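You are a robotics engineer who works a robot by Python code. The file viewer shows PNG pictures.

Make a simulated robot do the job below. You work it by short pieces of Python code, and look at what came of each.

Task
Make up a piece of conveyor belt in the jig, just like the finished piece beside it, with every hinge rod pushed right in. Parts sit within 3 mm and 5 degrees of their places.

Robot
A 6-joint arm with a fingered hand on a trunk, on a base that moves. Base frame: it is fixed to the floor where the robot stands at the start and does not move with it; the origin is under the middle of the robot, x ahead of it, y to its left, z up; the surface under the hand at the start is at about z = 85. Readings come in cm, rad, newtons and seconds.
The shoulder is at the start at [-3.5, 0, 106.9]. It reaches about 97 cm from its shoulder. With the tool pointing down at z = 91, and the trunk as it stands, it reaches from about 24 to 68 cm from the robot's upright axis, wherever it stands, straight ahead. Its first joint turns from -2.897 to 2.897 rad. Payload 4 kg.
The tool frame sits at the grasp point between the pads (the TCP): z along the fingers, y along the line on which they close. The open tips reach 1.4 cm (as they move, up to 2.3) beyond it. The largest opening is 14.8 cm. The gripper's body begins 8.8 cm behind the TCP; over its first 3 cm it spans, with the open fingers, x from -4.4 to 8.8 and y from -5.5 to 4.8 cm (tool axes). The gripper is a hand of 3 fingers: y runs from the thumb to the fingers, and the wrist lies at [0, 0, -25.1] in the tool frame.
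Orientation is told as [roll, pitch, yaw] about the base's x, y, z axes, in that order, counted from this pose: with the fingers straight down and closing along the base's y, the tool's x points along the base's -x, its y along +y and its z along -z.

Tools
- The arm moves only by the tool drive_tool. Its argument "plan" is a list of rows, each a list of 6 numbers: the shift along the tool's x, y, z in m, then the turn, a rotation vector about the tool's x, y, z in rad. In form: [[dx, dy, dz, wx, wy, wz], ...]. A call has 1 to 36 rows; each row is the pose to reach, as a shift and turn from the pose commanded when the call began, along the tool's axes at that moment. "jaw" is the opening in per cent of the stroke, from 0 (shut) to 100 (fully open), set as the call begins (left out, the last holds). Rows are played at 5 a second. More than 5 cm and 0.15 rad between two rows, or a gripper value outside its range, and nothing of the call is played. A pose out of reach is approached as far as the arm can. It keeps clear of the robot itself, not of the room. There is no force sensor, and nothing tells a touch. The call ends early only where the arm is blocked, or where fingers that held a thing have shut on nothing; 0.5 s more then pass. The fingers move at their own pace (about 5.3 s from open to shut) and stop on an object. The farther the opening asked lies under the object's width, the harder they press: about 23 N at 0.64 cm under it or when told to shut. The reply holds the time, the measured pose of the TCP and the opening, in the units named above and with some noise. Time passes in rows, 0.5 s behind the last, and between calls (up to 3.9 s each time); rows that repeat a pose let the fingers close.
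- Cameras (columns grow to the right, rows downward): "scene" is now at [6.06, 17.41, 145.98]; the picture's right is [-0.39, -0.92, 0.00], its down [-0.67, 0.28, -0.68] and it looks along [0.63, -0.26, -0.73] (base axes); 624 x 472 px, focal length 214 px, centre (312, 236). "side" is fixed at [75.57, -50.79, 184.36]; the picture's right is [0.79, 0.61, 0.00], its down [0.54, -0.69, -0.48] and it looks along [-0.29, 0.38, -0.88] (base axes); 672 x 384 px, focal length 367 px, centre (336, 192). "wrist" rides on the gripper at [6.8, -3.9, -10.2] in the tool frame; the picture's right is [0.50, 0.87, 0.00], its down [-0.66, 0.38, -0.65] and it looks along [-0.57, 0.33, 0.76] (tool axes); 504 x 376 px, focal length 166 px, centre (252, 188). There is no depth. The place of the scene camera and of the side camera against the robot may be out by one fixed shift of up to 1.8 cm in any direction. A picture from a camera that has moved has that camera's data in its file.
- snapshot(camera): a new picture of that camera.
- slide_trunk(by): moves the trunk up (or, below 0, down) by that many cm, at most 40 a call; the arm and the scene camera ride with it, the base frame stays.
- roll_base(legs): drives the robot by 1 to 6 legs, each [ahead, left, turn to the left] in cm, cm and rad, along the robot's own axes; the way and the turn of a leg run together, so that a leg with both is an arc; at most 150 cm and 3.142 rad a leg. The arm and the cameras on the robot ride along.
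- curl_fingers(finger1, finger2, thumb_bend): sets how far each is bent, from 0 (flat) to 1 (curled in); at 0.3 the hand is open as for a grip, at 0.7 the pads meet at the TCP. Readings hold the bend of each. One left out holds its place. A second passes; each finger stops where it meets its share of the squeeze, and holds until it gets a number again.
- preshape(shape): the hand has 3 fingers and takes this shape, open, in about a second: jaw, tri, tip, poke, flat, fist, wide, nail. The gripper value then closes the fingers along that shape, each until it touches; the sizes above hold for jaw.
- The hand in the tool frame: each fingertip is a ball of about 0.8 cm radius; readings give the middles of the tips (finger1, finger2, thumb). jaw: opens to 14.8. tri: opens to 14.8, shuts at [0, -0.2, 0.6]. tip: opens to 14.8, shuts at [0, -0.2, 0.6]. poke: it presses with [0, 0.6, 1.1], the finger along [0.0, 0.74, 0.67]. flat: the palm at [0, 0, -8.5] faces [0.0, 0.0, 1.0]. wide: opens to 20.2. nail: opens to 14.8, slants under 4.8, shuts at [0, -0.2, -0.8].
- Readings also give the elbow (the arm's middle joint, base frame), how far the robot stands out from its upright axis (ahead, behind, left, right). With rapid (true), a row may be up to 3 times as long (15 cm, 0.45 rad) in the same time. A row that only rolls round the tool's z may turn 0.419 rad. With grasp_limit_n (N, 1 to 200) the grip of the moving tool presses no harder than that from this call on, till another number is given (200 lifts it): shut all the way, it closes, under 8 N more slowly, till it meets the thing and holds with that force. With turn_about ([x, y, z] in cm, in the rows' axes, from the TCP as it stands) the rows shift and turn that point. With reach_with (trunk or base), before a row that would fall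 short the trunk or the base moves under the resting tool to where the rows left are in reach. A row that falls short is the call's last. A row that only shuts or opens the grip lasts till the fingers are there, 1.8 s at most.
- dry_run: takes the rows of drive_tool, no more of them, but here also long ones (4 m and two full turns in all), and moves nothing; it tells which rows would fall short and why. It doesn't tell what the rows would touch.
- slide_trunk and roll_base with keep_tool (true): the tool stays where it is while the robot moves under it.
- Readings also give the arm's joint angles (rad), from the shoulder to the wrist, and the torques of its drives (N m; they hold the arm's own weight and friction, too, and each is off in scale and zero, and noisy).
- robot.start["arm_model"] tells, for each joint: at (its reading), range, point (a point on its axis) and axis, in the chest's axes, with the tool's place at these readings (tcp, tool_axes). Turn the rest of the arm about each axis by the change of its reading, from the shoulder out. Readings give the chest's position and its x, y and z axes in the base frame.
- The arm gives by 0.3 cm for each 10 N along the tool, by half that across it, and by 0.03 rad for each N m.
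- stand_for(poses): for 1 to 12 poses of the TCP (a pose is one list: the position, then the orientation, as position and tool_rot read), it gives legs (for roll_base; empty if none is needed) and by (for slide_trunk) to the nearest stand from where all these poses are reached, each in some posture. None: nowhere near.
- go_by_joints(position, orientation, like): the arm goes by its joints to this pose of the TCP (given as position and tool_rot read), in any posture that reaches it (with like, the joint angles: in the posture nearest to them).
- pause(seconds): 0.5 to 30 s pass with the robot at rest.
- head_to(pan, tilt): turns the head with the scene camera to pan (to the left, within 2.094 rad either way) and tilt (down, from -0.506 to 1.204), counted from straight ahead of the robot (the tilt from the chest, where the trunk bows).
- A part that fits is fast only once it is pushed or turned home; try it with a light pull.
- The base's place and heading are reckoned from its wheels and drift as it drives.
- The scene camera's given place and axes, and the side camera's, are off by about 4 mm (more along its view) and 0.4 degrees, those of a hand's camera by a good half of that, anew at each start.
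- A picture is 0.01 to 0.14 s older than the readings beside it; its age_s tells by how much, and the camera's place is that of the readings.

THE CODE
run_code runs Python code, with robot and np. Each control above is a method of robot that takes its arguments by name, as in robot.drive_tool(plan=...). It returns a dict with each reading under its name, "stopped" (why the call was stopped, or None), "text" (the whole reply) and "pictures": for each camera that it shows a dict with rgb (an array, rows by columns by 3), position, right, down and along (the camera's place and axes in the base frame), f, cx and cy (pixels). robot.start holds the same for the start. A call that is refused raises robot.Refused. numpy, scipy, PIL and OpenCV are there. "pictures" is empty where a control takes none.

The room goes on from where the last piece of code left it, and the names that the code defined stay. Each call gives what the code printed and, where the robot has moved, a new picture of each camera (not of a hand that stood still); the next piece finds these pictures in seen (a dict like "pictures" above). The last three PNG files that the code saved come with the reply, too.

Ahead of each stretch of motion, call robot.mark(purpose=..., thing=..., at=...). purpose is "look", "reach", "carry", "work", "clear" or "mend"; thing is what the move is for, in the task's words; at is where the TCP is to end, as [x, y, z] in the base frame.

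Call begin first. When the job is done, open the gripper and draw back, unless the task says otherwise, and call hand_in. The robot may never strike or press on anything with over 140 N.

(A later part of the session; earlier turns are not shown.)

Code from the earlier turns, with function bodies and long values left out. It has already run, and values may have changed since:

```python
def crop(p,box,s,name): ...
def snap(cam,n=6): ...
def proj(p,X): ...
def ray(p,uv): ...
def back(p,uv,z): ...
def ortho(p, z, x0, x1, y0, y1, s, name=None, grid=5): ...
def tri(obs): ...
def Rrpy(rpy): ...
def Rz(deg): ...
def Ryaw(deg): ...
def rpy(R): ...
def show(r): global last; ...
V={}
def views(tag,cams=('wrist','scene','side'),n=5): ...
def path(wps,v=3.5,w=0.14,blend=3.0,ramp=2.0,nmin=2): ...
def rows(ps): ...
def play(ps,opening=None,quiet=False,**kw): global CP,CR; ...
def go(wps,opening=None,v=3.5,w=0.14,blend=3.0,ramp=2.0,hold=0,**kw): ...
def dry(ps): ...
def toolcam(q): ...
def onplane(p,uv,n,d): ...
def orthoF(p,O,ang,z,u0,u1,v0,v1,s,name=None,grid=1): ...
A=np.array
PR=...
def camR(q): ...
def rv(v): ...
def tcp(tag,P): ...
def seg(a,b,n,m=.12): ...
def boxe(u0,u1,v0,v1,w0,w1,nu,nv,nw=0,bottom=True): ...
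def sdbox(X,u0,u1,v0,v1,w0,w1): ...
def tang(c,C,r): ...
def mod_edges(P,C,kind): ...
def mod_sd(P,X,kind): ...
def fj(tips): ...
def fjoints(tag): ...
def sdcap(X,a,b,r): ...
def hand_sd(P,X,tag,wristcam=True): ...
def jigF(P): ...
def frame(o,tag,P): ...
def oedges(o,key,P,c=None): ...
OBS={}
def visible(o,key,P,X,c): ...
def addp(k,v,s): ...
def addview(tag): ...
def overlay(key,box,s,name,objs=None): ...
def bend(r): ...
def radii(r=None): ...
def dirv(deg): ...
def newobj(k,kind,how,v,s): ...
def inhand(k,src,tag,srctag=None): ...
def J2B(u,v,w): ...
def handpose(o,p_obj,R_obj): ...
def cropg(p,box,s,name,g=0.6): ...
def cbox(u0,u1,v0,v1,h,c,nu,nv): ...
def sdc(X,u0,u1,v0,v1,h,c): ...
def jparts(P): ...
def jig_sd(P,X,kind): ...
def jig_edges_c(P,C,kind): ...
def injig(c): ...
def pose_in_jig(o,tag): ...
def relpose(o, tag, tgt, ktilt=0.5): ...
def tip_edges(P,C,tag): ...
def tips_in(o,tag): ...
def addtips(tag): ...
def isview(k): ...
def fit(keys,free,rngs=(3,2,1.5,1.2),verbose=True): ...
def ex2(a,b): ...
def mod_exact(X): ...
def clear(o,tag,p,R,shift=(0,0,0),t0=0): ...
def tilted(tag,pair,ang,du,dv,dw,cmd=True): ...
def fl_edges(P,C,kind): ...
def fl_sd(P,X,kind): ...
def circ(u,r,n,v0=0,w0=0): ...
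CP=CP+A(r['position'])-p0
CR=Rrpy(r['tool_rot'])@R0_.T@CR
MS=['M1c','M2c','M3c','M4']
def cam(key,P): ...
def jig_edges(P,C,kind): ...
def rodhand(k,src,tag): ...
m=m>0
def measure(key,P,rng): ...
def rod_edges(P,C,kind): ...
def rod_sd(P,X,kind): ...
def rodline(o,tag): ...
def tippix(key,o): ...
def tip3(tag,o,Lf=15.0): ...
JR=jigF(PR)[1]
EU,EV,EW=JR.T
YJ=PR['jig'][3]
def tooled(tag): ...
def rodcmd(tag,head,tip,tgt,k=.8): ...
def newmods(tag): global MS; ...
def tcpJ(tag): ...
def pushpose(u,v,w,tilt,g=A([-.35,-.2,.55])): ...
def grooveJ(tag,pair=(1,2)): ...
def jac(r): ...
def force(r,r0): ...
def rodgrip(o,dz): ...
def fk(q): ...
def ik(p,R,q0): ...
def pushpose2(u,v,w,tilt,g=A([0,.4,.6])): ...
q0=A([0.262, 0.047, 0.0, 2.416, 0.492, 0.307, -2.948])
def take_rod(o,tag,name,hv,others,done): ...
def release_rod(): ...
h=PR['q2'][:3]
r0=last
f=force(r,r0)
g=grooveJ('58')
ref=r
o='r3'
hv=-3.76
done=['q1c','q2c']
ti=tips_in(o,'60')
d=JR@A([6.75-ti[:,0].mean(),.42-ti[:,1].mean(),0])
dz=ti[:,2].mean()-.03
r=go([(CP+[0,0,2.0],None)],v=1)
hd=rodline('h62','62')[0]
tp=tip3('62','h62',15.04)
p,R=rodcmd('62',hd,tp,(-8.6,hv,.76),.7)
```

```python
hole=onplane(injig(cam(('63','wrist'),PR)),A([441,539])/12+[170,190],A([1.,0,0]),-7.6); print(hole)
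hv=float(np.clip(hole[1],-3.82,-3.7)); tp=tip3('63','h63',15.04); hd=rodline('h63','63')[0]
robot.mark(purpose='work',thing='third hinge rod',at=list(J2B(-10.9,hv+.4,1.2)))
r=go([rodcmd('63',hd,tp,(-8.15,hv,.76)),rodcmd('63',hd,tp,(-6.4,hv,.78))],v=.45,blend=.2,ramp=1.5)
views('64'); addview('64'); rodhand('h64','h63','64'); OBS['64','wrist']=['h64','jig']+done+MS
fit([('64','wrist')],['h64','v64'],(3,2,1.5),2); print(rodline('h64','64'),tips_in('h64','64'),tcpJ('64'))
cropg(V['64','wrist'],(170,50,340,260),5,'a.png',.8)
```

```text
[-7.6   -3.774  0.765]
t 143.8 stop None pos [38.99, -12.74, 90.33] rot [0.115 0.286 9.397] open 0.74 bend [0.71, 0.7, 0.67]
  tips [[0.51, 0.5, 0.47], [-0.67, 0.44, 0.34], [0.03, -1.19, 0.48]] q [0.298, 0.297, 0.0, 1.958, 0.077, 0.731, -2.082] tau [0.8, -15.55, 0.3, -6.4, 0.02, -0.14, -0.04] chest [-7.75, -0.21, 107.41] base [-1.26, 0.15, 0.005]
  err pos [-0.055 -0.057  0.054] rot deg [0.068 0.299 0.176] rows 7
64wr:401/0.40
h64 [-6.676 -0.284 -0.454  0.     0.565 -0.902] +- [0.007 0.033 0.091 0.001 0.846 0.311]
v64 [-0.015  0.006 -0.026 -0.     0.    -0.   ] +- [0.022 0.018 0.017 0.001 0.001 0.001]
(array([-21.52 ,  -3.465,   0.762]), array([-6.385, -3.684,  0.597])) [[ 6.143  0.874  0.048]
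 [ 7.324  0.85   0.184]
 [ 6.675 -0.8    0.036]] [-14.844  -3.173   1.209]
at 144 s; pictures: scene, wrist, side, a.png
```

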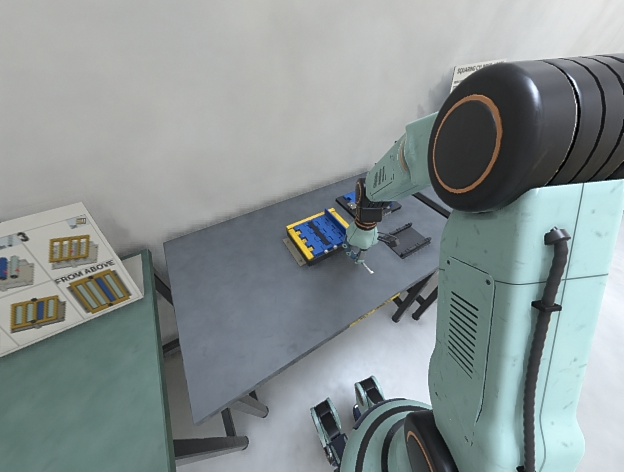

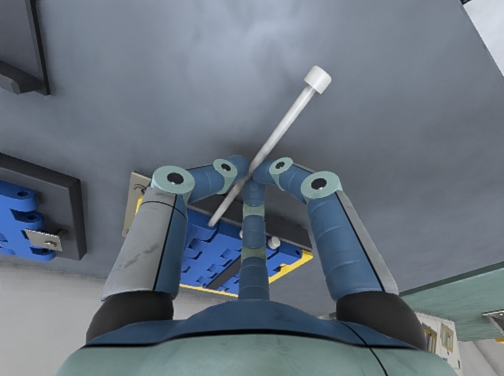

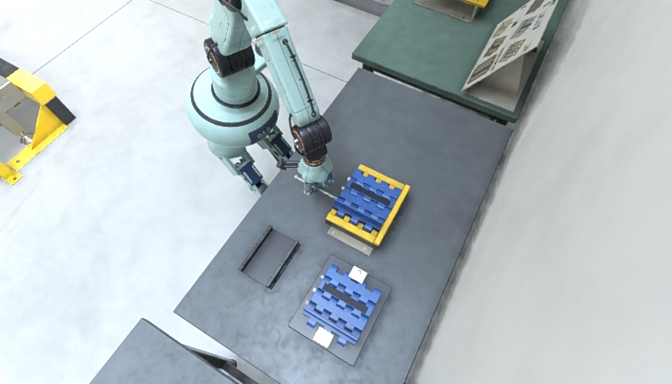

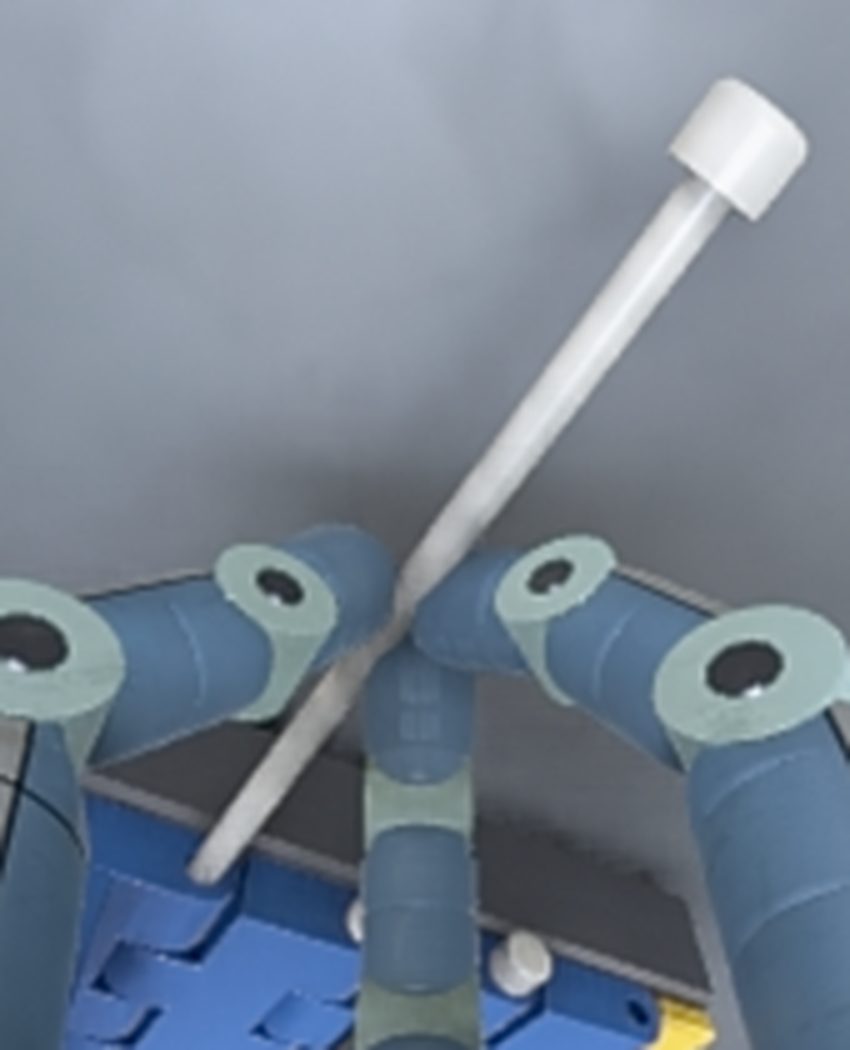

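```python
r=go([(CP+.5*EU-.18*EV+.02*EW,None),(CP+3.85*EU-.2*EV+.02*EW,None)],v=.6,blend=.2,ramp=1.5)
views('65',('wrist',)); addview('65'); rodhand('h65','h64','65'); OBS['65','wrist']=['h65','jig']+done+MS
fit([('65','wrist')],['h65','v65'],(4,3,2,1.5),2); hd,tp=rodline('h65','65'); print(hd,tp,tips_in('h65','65'),tcpJ('65'))
overlay(('65','wrist'),(170,50,340,260),5,'a.png')
assert V['65','wrist']['f64'][73:83,311:321].mean()>170 and tp[0]>-2.9
robot.mark(purpose='reach',thing='head of the third hinge rod',at=list(pushpose2(-20.1,-3.75,.55,16)[0]))
r=release_rod()
views('66'); addview('66'); newobj('q3','rod','jig6',[hd[0],-3.78,.47,0,-1.3,0],[.5,.3,.2,.001,1,1]); OBS['66','wrist']=['q3','jig']+done+MS
fit([('66','wrist')],['q3','v66'],(5,4,3,2,1.5),2); print(rodline('q3','66'))
overlay(('66','wrist'),(10,30,350,300),3.6,'b.png')
hu,hv,hw=PR['q3'][:3]; assert abs(hu-hd[0])<.6 and abs(hv+3.75)<.45
print(ik(*pushpose2(hu-3,hv,3.3,16),q0),ik(*pushpose2(hu-2.6,hv,.55,16),q0))
r=go([pushpose2(hu-3,hv,3.4,15),pushpose2(hu-2.7,hv,.55,16)],v=1.6,w=.135,blend=1.0,hold=1,opening=0,grasp_limit_n=10)
views('67'); addview('67'); OBS['67','wrist']=['q3','jig']+done+MS; OBS['67','side']=['q3','jig']+MS
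fit([('66','wrist'),('67','wrist'),('67','side')],['q3','v66','v67'],(3,2,1.5),2); print(rodline('q3','67'),tips_in('q3','67'),grooveJ('67',(0,1)))
overlay(('67','side'),(280,150,370,210),13,'c.png',['q3'])
```

```text
t 145.8 stop None pos [42.89, -12.46, 90.32] rot [0.286 0.401 9.339] open 0.77 bend [0.71, 0.7, 0.67]
  tips [[0.49, 0.42, 0.47], [-0.67, 0.44, 0.34], [0.03, -1.19, 0.48]] q [0.269, 0.37, 0.0, 1.822, 0.065, 0.794, -2.042] tau [1.69, -16.71, 0.22, -7.31, 0.1, 0.0, -0.11] chest [-7.75, -0.2, 107.41] base [-1.26, 0.15, 0.005]
  err pos [ 0.007 -0.142  0.024] rot deg [0.219 0.44  0.118] rows 8
65wr:426/0.40
h65 [-6.668 -0.581 -0.521 -0.     0.154  1.602] +- [0.006 0.033 0.09  0.001 0.741 0.307]
v65 [-0.02   0.005  0.01   0.    -0.     0.   ] +- [0.018 0.014 0.015 0.001 0.001 0.001]
[-17.62   -3.925   0.771] [-2.485 -3.718  0.564] [[ 6.192  0.814  0.067]
 [ 7.351  0.837  0.205]
 [ 6.657 -0.795  0.056]] [-10.939  -3.441   1.22 ]
t 148.2 stop None pos [40.56, -12.68, 92.72] rot [0.115 0.115 9.339] open 1.54 bend [0.66, 0.66, 0.66]
  tips [[1.25, 0.79, 0.56], [-1.24, 0.71, 0.55], [0.02, -1.51, 0.62]] q [0.291, 0.284, 0.0, 1.885, 0.07, 0.815, -2.065] tau [1.13, -14.99, 0.43, -7.42, -0.09, 0.01, -0.02] chest [-7.75, -0.21, 107.41] base [-1.26, 0.15, 0.005]
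  err pos [-0.043 -0.055 -0.076] rot deg [0.096 0.129 0.119] rows 7
66wr:438/0.42
q3 [-17.626  -4.154   0.391  -0.     -1.489   1.726] +- [0.03  0.039 0.139 0.001 0.806 0.319]
v66 [ 0.011  0.016  0.02   0.     0.    -0.   ] +- [0.021 0.015 0.018 0.001 0.001 0.001]
(array([-17.626,  -4.154,   0.391]), array([-2.501, -3.698,  0.784]))
[ 0.499  0.049 -0.     2.318  0.576  0.459 -1.125] [ 0.485  0.121 -0.     2.329  0.677  0.387 -1.224]
t 151.8 stop None pos [33.18, -14.76, 90.13] rot [ 15.642   0.401 -81.532] open 0.0 bend [0.7, 0.7, 0.7]
  tips [[0.59, 0.42, 0.71], [-0.74, 0.42, 0.7], [-0.01, -0.74, 0.58]] q [0.494, 0.124, 0.0, 2.321, 0.663, 0.4, -1.218] tau [1.45, -11.66, 0.3, -5.63, 0.12, -0.12, -0.07] chest [-7.75, -0.21, 107.41] base [-1.26, 0.15, 0.005]
  err pos [ 0.054 -0.169 -0.003] rot deg [0.344 0.413 0.054] rows 17
66wr:440/0.42 67wr:436/0.66 67si:1198/0.44
q3 [-17.634  -4.169   0.43   -0.     -1.664   1.73 ] +- [0.024 0.028 0.085 0.001 0.711 0.31 ]
v66 [0.009 0.013 0.021 0.    0.    0.   ] +- [0.02  0.014 0.017 0.001 0.001 0.001]
v67 [ 0.062 -0.087 -0.019 -0.     0.    -0.001] +- [0.027 0.014 0.017 0.001 0.001 0.001]
(array([-17.634,  -4.169,   0.43 ]), array([-2.51 , -3.712,  0.87 ])) [[-2.659  0.466  0.126]
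 [-2.702 -0.863  0.128]
 [-3.834 -0.097 -0.031]] [-20.31   -4.448   0.479]
at 152 s; pictures: scene, wrist, side, a.png, b.png, c.png
```

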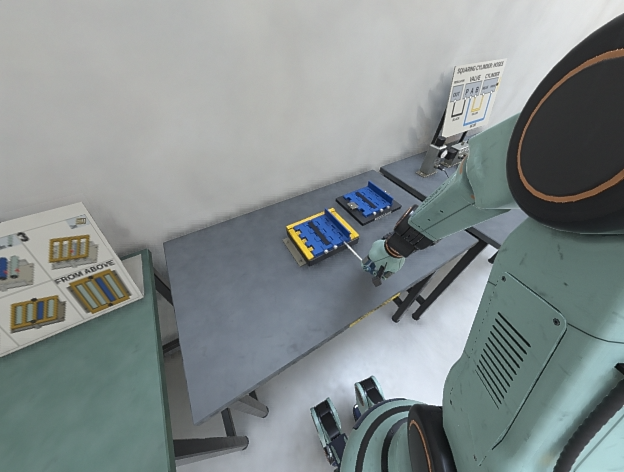

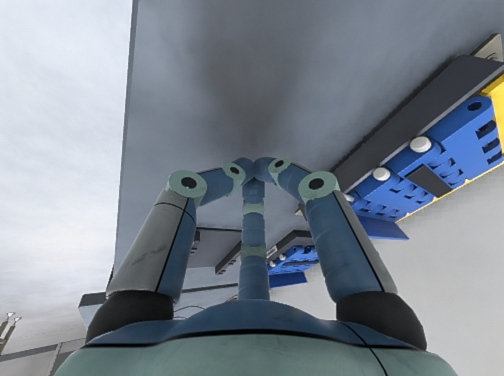

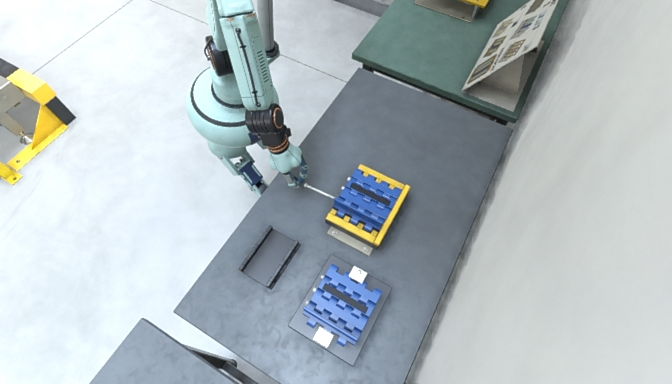

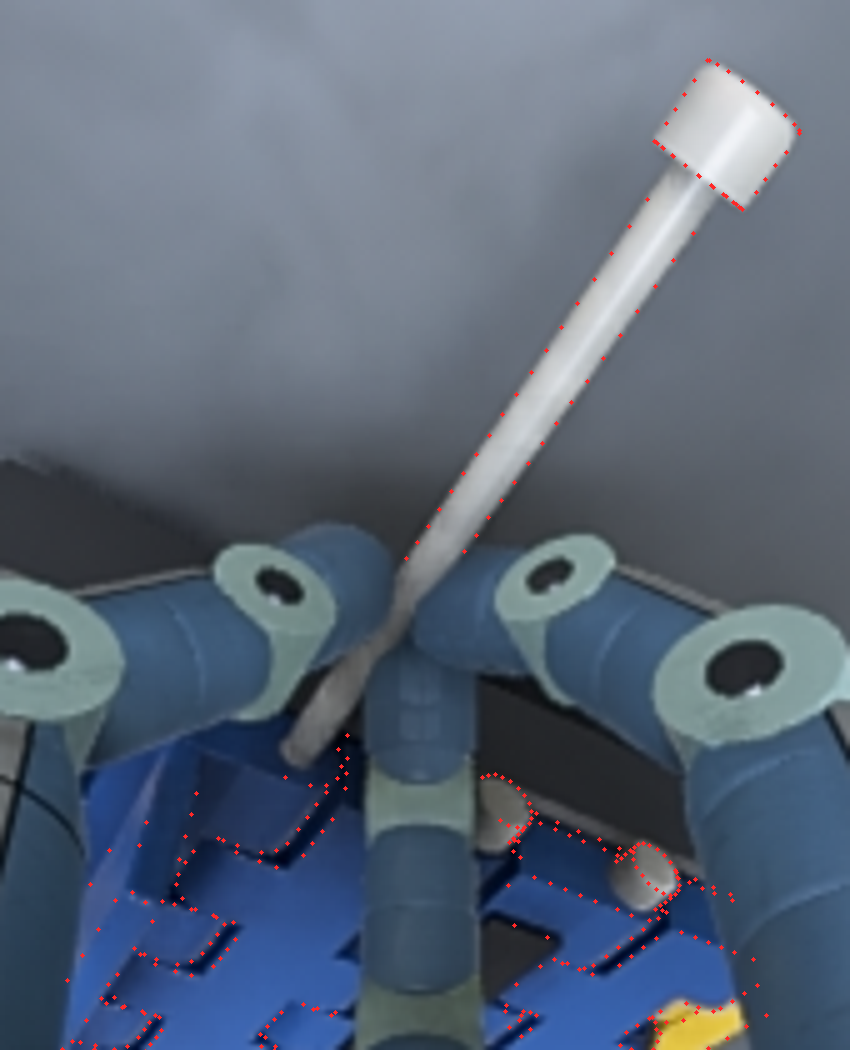

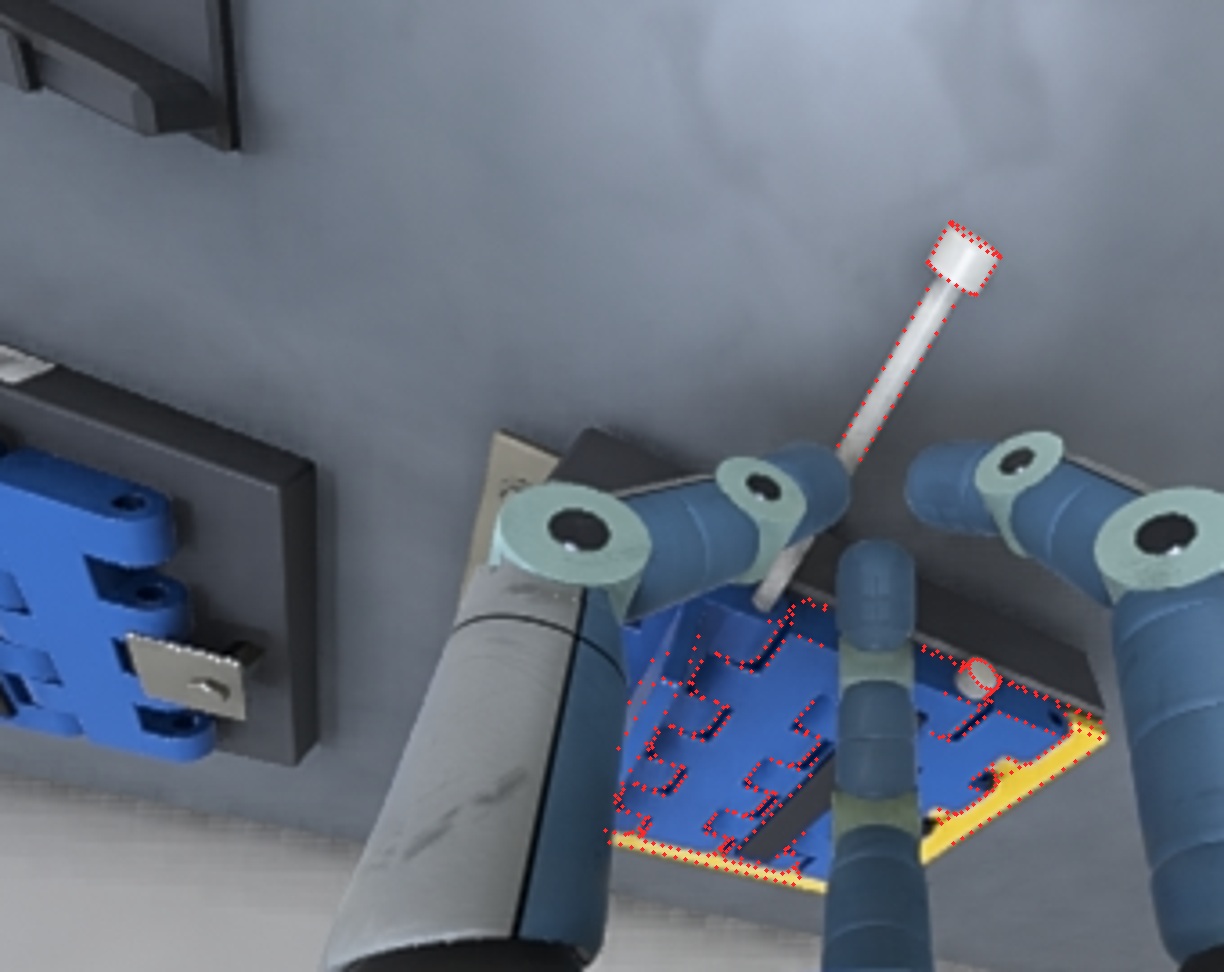

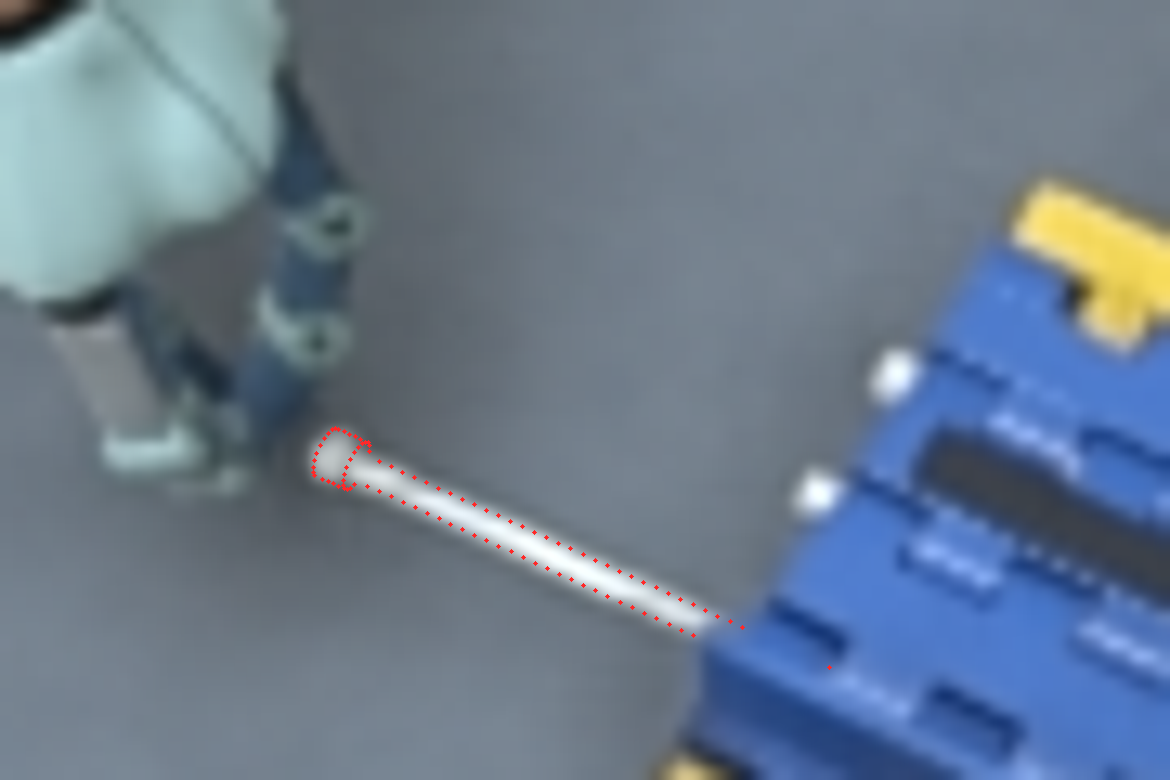

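```python
h=PR['q3'][:3]; bv=.2
robot.mark(purpose='work',thing='third hinge rod',at=list(pushpose2(-8.9,-3.76,.75,26)[0]))
r=go([pushpose2(h[0]-1.85,h[1]+bv,.57,16),pushpose2(-16.3,-3.86+bv,.7,18.5),pushpose2(-10.2,-3.76+bv,.77,26)],v=.65,blend=.25,ramp=2)
views('68'); addview('68'); newmods('68'); OBS['68','wrist']=['jig']+MS+done
fit([('68','wrist')],['v68'],(4,3,2,1.5),0); fit([('68','wrist')],['v68']+MS+done,(2,1.5,1.2),2); g=grooveJ('68',(0,1)); print(g)
cropg(V['68','side'],(295,160,385,220),13,'a.png',.9);overlay(('68','wrist'),(250,20,504,260),4.5,'b.png')
```

```text
t 155.7 stop None pos [43.12, -12.66, 90.15] rot [ 25.726  -0.057 -81.417] open 0.0 bend [0.7, 0.7, 0.7]
  tips [[0.6, 0.41, 0.6], [-0.72, 0.35, 0.61], [-0.01, -0.74, 0.58]] q [0.384, 0.241, 0.0, 2.178, 1.054, 0.321, -1.485] tau [0.81, -14.49, 0.4, -5.9, 0.16, -0.12, -0.04] chest [-7.74, -0.21, 107.41] base [-1.26, 0.15, 0.005]
  err pos [ 0.136 -0.127 -0.101] rot deg [-0.097  0.263  0.167] rows 18
68wr:474/0.36
v68 [-0.01  -0.009 -0.011  0.     0.    -0.   ] +- [0.027 0.015 0.014 0.001 0.001 0.001]
N1_68 [0.025 5.76  0.051] +- [0.033 0.01  0.093]
N2_68 [0.094 2.052 0.07 ] +- [0.037 0.017 0.132]
N3_68 [ 0.097 -1.788 -0.104] +- [0.059 0.029 0.241]
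N4_68 [ 0.046 -5.618  0.301] +- [0.056 0.067 0.462]
q1c [-7.45   3.874  0.74   0.     0.003 -0.   ] +- [0.041 0.015 0.015 0.001 0.2   0.199]
q2c [-7.429  0.167  0.74  -0.     0.001 -0.002] +- [0.043 0.021 0.015 0.001 0.2   0.2  ]
[-10.172  -3.765   0.651]
at 156 s; pictures: scene, wrist, side, a.png, b.png
```

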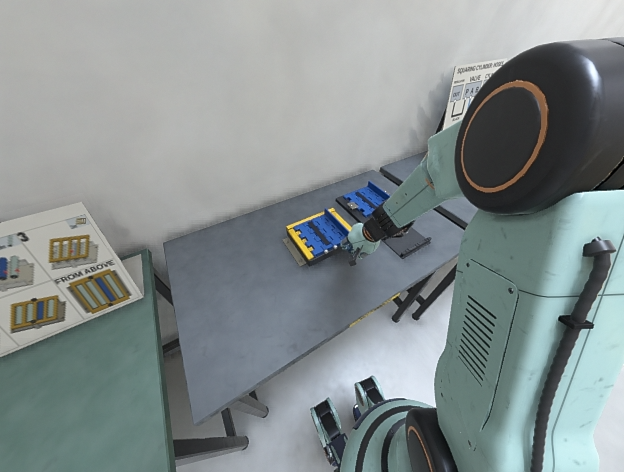

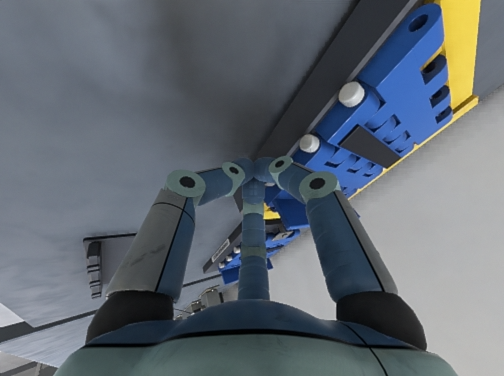

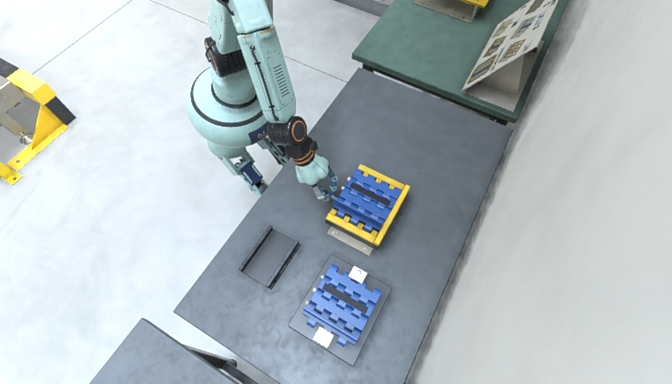

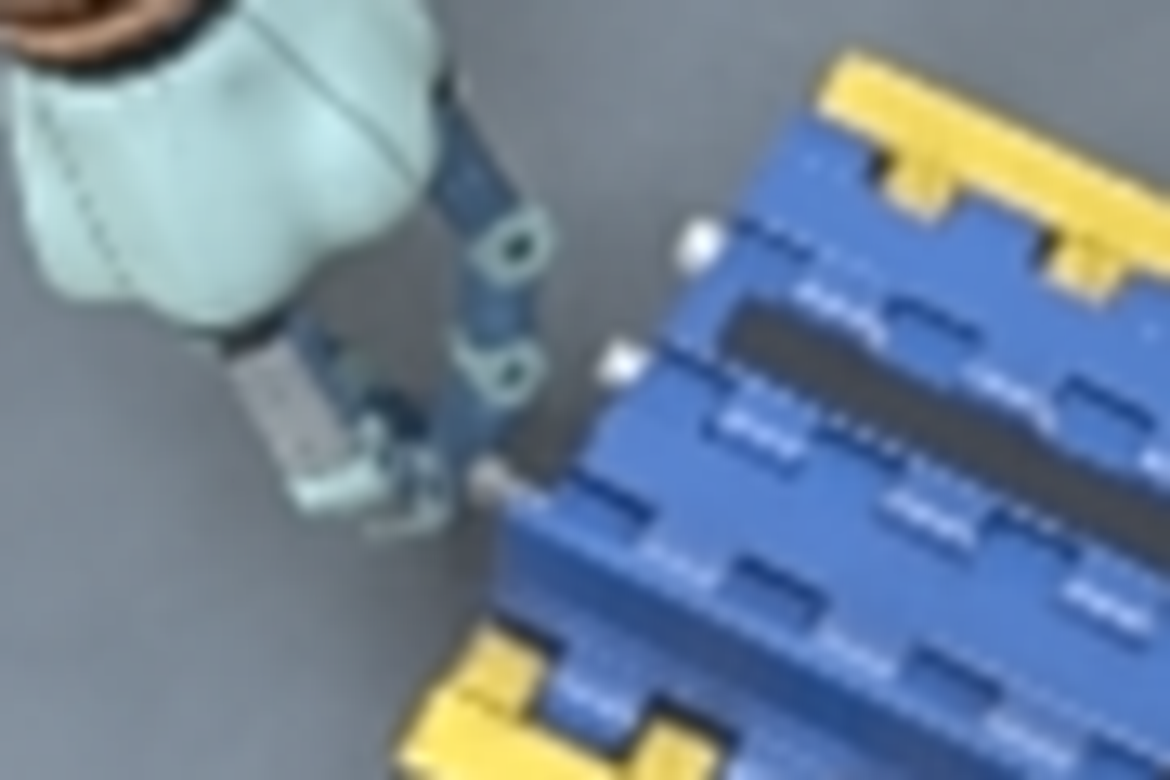

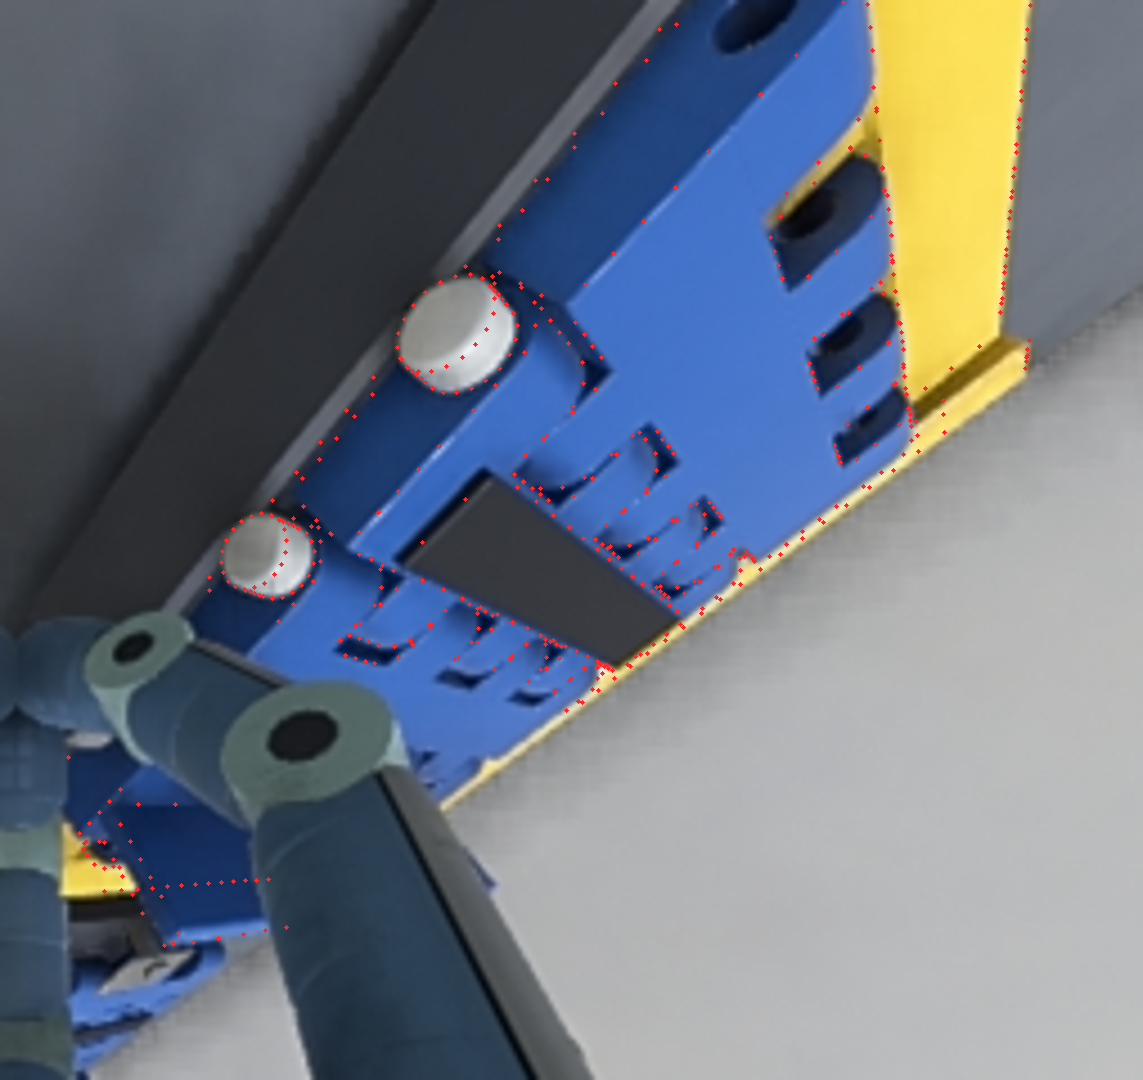

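```python
ref=last
r=go([(CP+(-8.08-g[0])*EU+.05*EW+.03*EV,None)],v=.35,ramp=1.5); print('force',force(r,ref))
views('69',('wrist','side')); addview('69'); OBS['69','wrist']=['jig']+MS+done
fit([('69','wrist')],['v69'],(4,3,2,1.5),2); print(grooveJ('69',(0,1)))
cropg(V['69','side'],(295,160,385,220),13,'a.png',.9);cropg(V['69','wrist'],(220,110,360,250),7,'b.png',.7)
```

```text
t 157.7 stop None pos [44.64, -12.39, 90.31] rot [ 25.611   0.057 -81.417] open 0.06 bend [0.71, 0.71, 0.69]
  tips [[0.59, 0.09, 0.65], [-0.67, -0.04, 0.41], [-0.06, -0.97, 0.58]] q [0.36, 0.262, 0.0, 2.128, 0.963, 0.323, -1.372] tau [-0.67, -14.87, 0.35, -10.9, 0.85, -0.74, -0.06] chest [-7.86, -0.09, 107.43] base [-1.26, 0.15, 0.005]
  err pos [-0.409 -0.193  0.009] rot deg [-0.001  0.393  0.167] rows 8
force [11.644 -0.984 -2.324]
69wr:486/0.42
v69 [ 0.054  0.017  0.007 -0.     0.    -0.   ] +- [0.013 0.005 0.01  0.001 0.001 0.001]
[-8.915 -3.601  0.787]
at 158 s; pictures: scene, wrist, side, a.png, b.png
```

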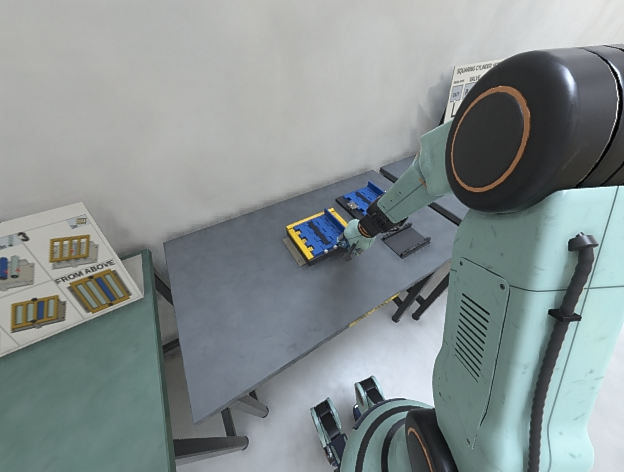

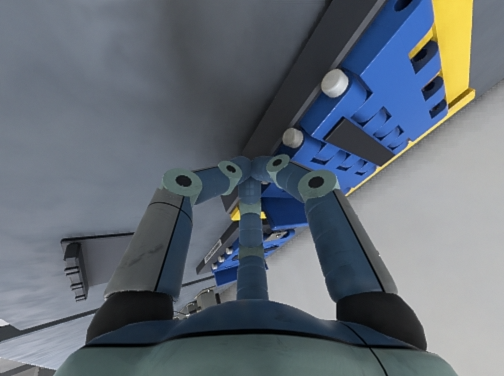

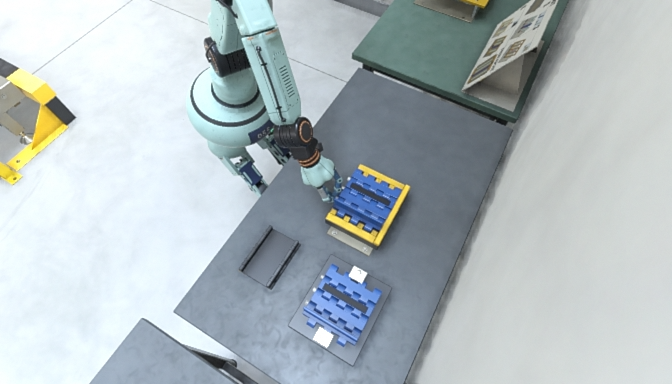

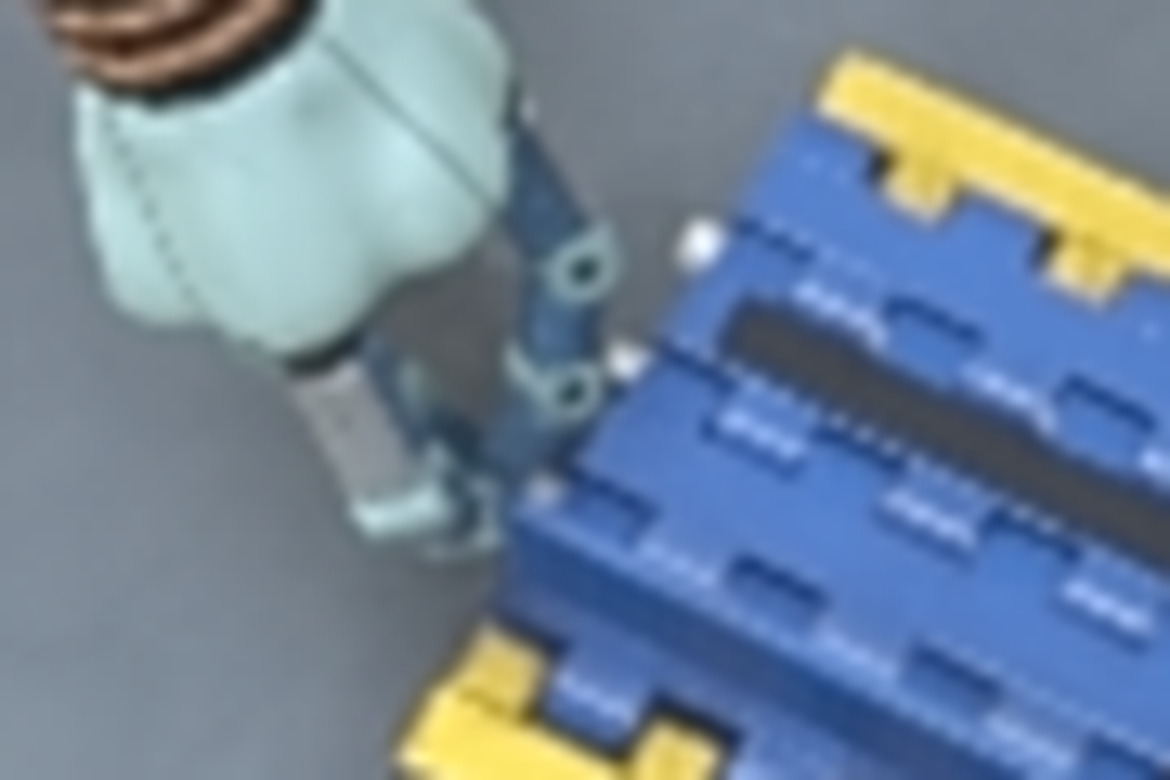

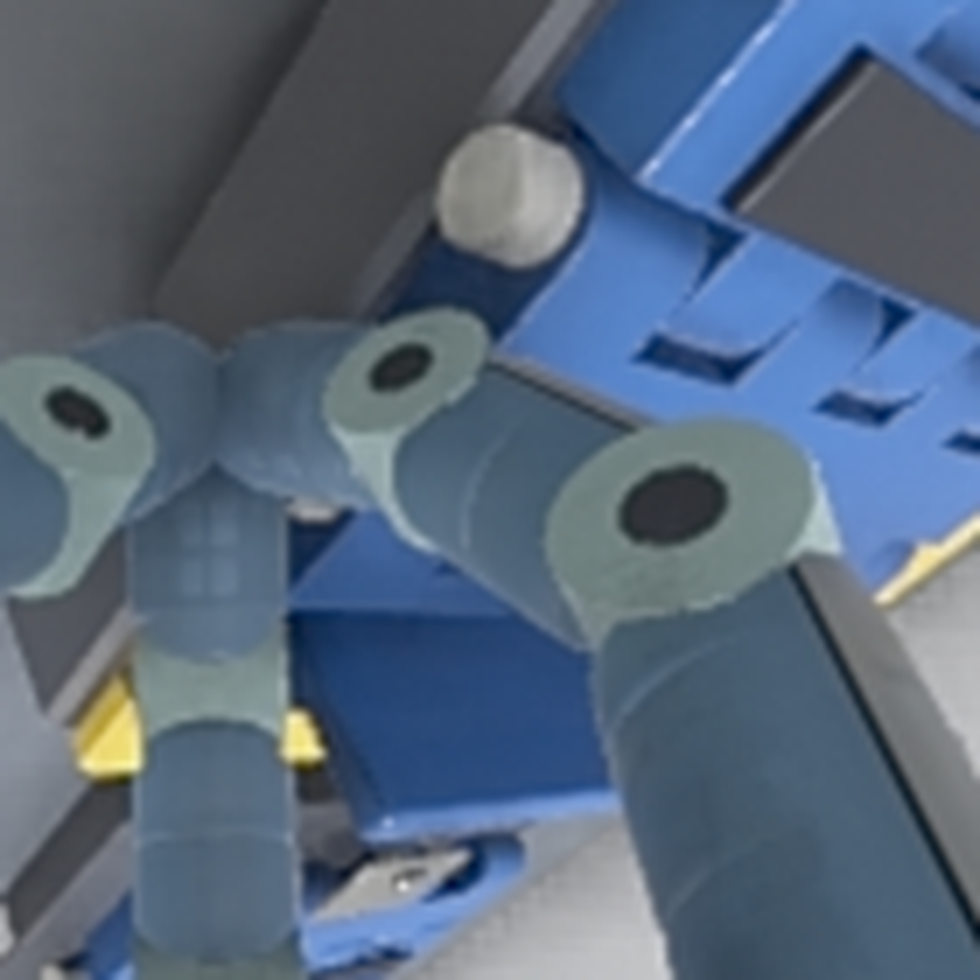

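```python
r=go([(CP+.35*EU,None)],v=.3,ramp=1); print('force',force(r,ref))
views('70',('wrist','side')); addview('70'); OBS['70','wrist']=['jig']+MS+done
fit([('70','wrist')],['v70'],(4,3,2,1.5),2); print(grooveJ('70',(0,1)))
cropg(V['70','wrist'],(220,110,360,250),7,'b.png',.7)
# where on the way out are all three heads in view?
T=tooled('70')
for a in((-13,-3.6,1.5,22),(-13,-3.6,5,15),(-12,-4.5,6,10),(-12,-6,7,5),(-11.5,-7,8,0)):
    p,R=pushpose2(*a); print(a,proj(T,(A([J2B(-7.9,v,.75) for v in(3.87,.1,-3.75)])-p)@R).round().tolist())
```

```text
t 158.8 stop None pos [44.8, -12.28, 90.28] rot [ 25.611   0.057 -81.417] open 0.32 bend [0.71, 0.71, 0.68]
  tips [[0.66, -0.04, 0.56], [-0.65, -0.1, 0.41], [-0.02, -1.22, 0.58]] q [0.358, 0.267, 0.0, 2.121, 0.951, 0.326, -1.358] tau [-1.01, -15.49, 0.21, -12.99, 1.0, -1.26, -0.01] chest [-7.9, -0.09, 107.43] base [-1.26, 0.15, 0.005]
  err pos [-0.595 -0.134 -0.021] rot deg [-0.001  0.393  0.167] rows 3
force [15.487 -2.177 -2.426]
70wr:480/0.43
v70 [ 0.04  -0.034 -0.018 -0.     0.    -0.   ] +- [0.012 0.005 0.01  0.001 0.001 0.001]
[-8.831 -3.57   0.759]
(-13, -3.6, 1.5, 22) [[361.0, 109.0], [323.0, 149.0], [295.0, 180.0]]
(-13, -3.6, 5, 15) [[340.0, 95.0], [309.0, 133.0], [285.0, 162.0]]
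(-12, -4.5, 6, 10) [[341.0, 78.0], [309.0, 119.0], [285.0, 151.0]]
(-12, -6, 7, 5) [[355.0, 61.0], [321.0, 105.0], [295.0, 138.0]]
(-11.5, -7, 8, 0) [[363.0, 48.0], [328.0, 93.0], [300.0, 128.0]]
at 159 s; pictures: scene, wrist, side, b.png
```

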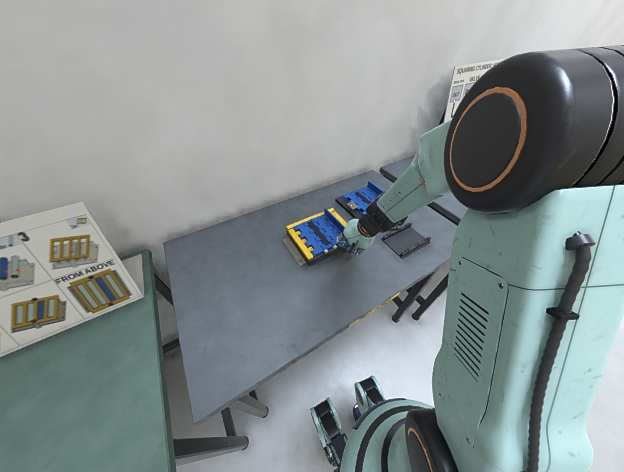

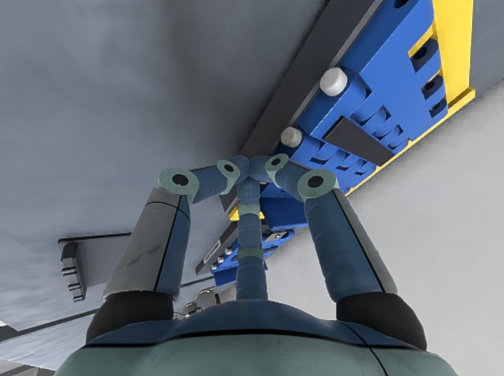

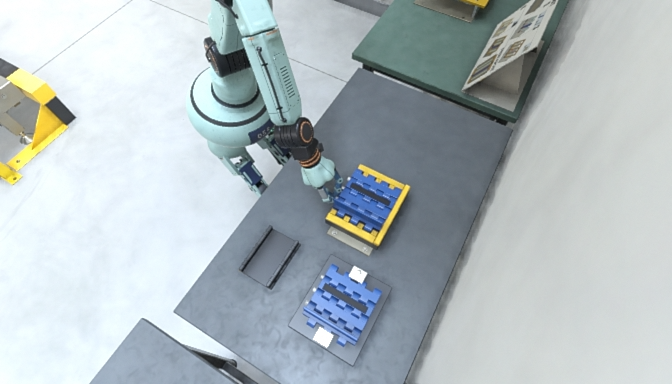

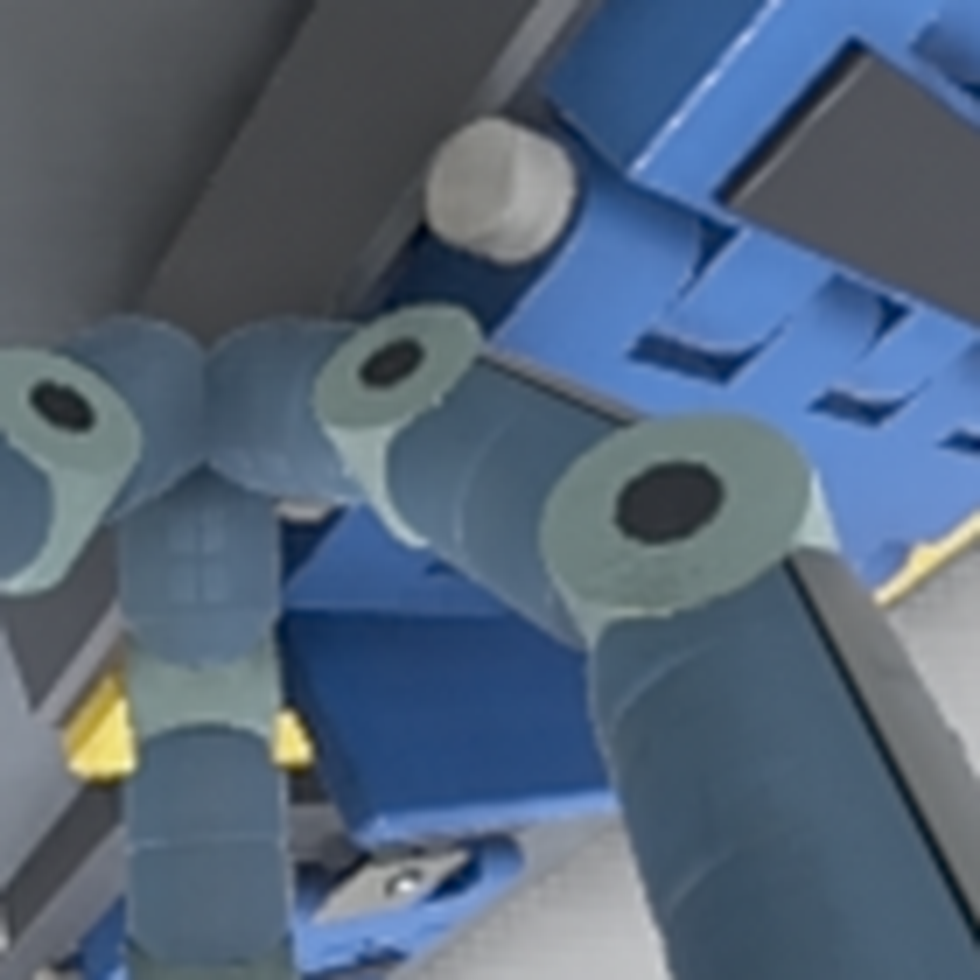

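```python
robot.mark(purpose='clear',thing='third hinge rod',at=list(pushpose2(-12,-5.5,9.5,0)[0]))
r=go([(CP-3*EU,None),pushpose2(-12,-5.5,9.5,0)],v=2,w=.1,blend=.8,hold=1)
views('71',n=10); addview('71'); newmods('71'); newobj('q3c','rod','jig6',[-7.5,-3.75,.74,0,0,0],[.5,.1,.015,.001,.2,.2]); done=['q1c','q2c','q3c']
OBS['71','wrist']=['jig']+MS+done
fit([('71','wrist')],['v71'],(4,3,2,1.5),0); fit([('71','wrist')],['v71']+MS+done,(2,1.5,1.2),2)
print('gaps',[round(PR[MS[i+1]][0]-7.555-PR[done[i]][0],3) for i in range(3)])
cropg(V['71','wrist'],(250,20,480,240),5,'a.png',.8);overlay(('71','wrist'),(270,40,390,160),9,'b.png');cropg(V['71','side'],(290,160,420,350),6,'c.png',.9)
```

```text
t 161.3 stop None pos [41.84, -14.86, 99.29] rot [ -0.458   0.172 -81.589] open 0.69 bend [0.71, 0.7, 0.68]
  tips [[0.38, 0.46, 0.43], [-0.76, 0.42, 0.48], [-0.01, -0.86, 0.49]] q [0.335, 0.236, 0.0, 1.747, 0.066, 1.007, -0.511] tau [0.98, -14.69, 0.49, -8.05, 0.07, -0.01, -0.08] chest [-7.73, -0.12, 107.33] base [-1.26, 0.15, 0.005]
  err pos [ 0.133 -0.177  0.073] rot deg [ 0.103  0.479 -0.004] rows 10
71wr:667/0.34
v71 [-0.081  0.026 -0.013  0.     0.     0.001] +- [0.022 0.016 0.022 0.001 0.001 0.001]
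N1_71 [-0.019  5.787 -0.01 ] +- [0.019 0.013 0.122]
N2_71 [ 0.046  2.032 -0.133] +- [0.024 0.017 0.195]
N3_71 [ 0.049 -1.797 -0.034] +- [0.027 0.022 0.201]
N4_71 [ 0.062 -5.634  0.137] +- [0.048 0.034 0.305]
q1c [-7.483  3.888  0.74   0.    -0.003  0.   ] +- [0.024 0.018 0.015 0.001 0.199 0.2  ]
q2c [-7.483  0.161  0.74   0.    -0.002 -0.004] +- [0.026 0.022 0.015 0.001 0.2   0.2  ]
q3c [-7.494 -3.723  0.74  -0.     0.001  0.001] +- [0.028 0.026 0.015 0.001 0.2   0.2  ]
gaps [np.float64(-0.026), np.float64(-0.024), np.float64(0.002)]
at 162 s; pictures: scene, wrist, side, a.png, b.png, c.png
```

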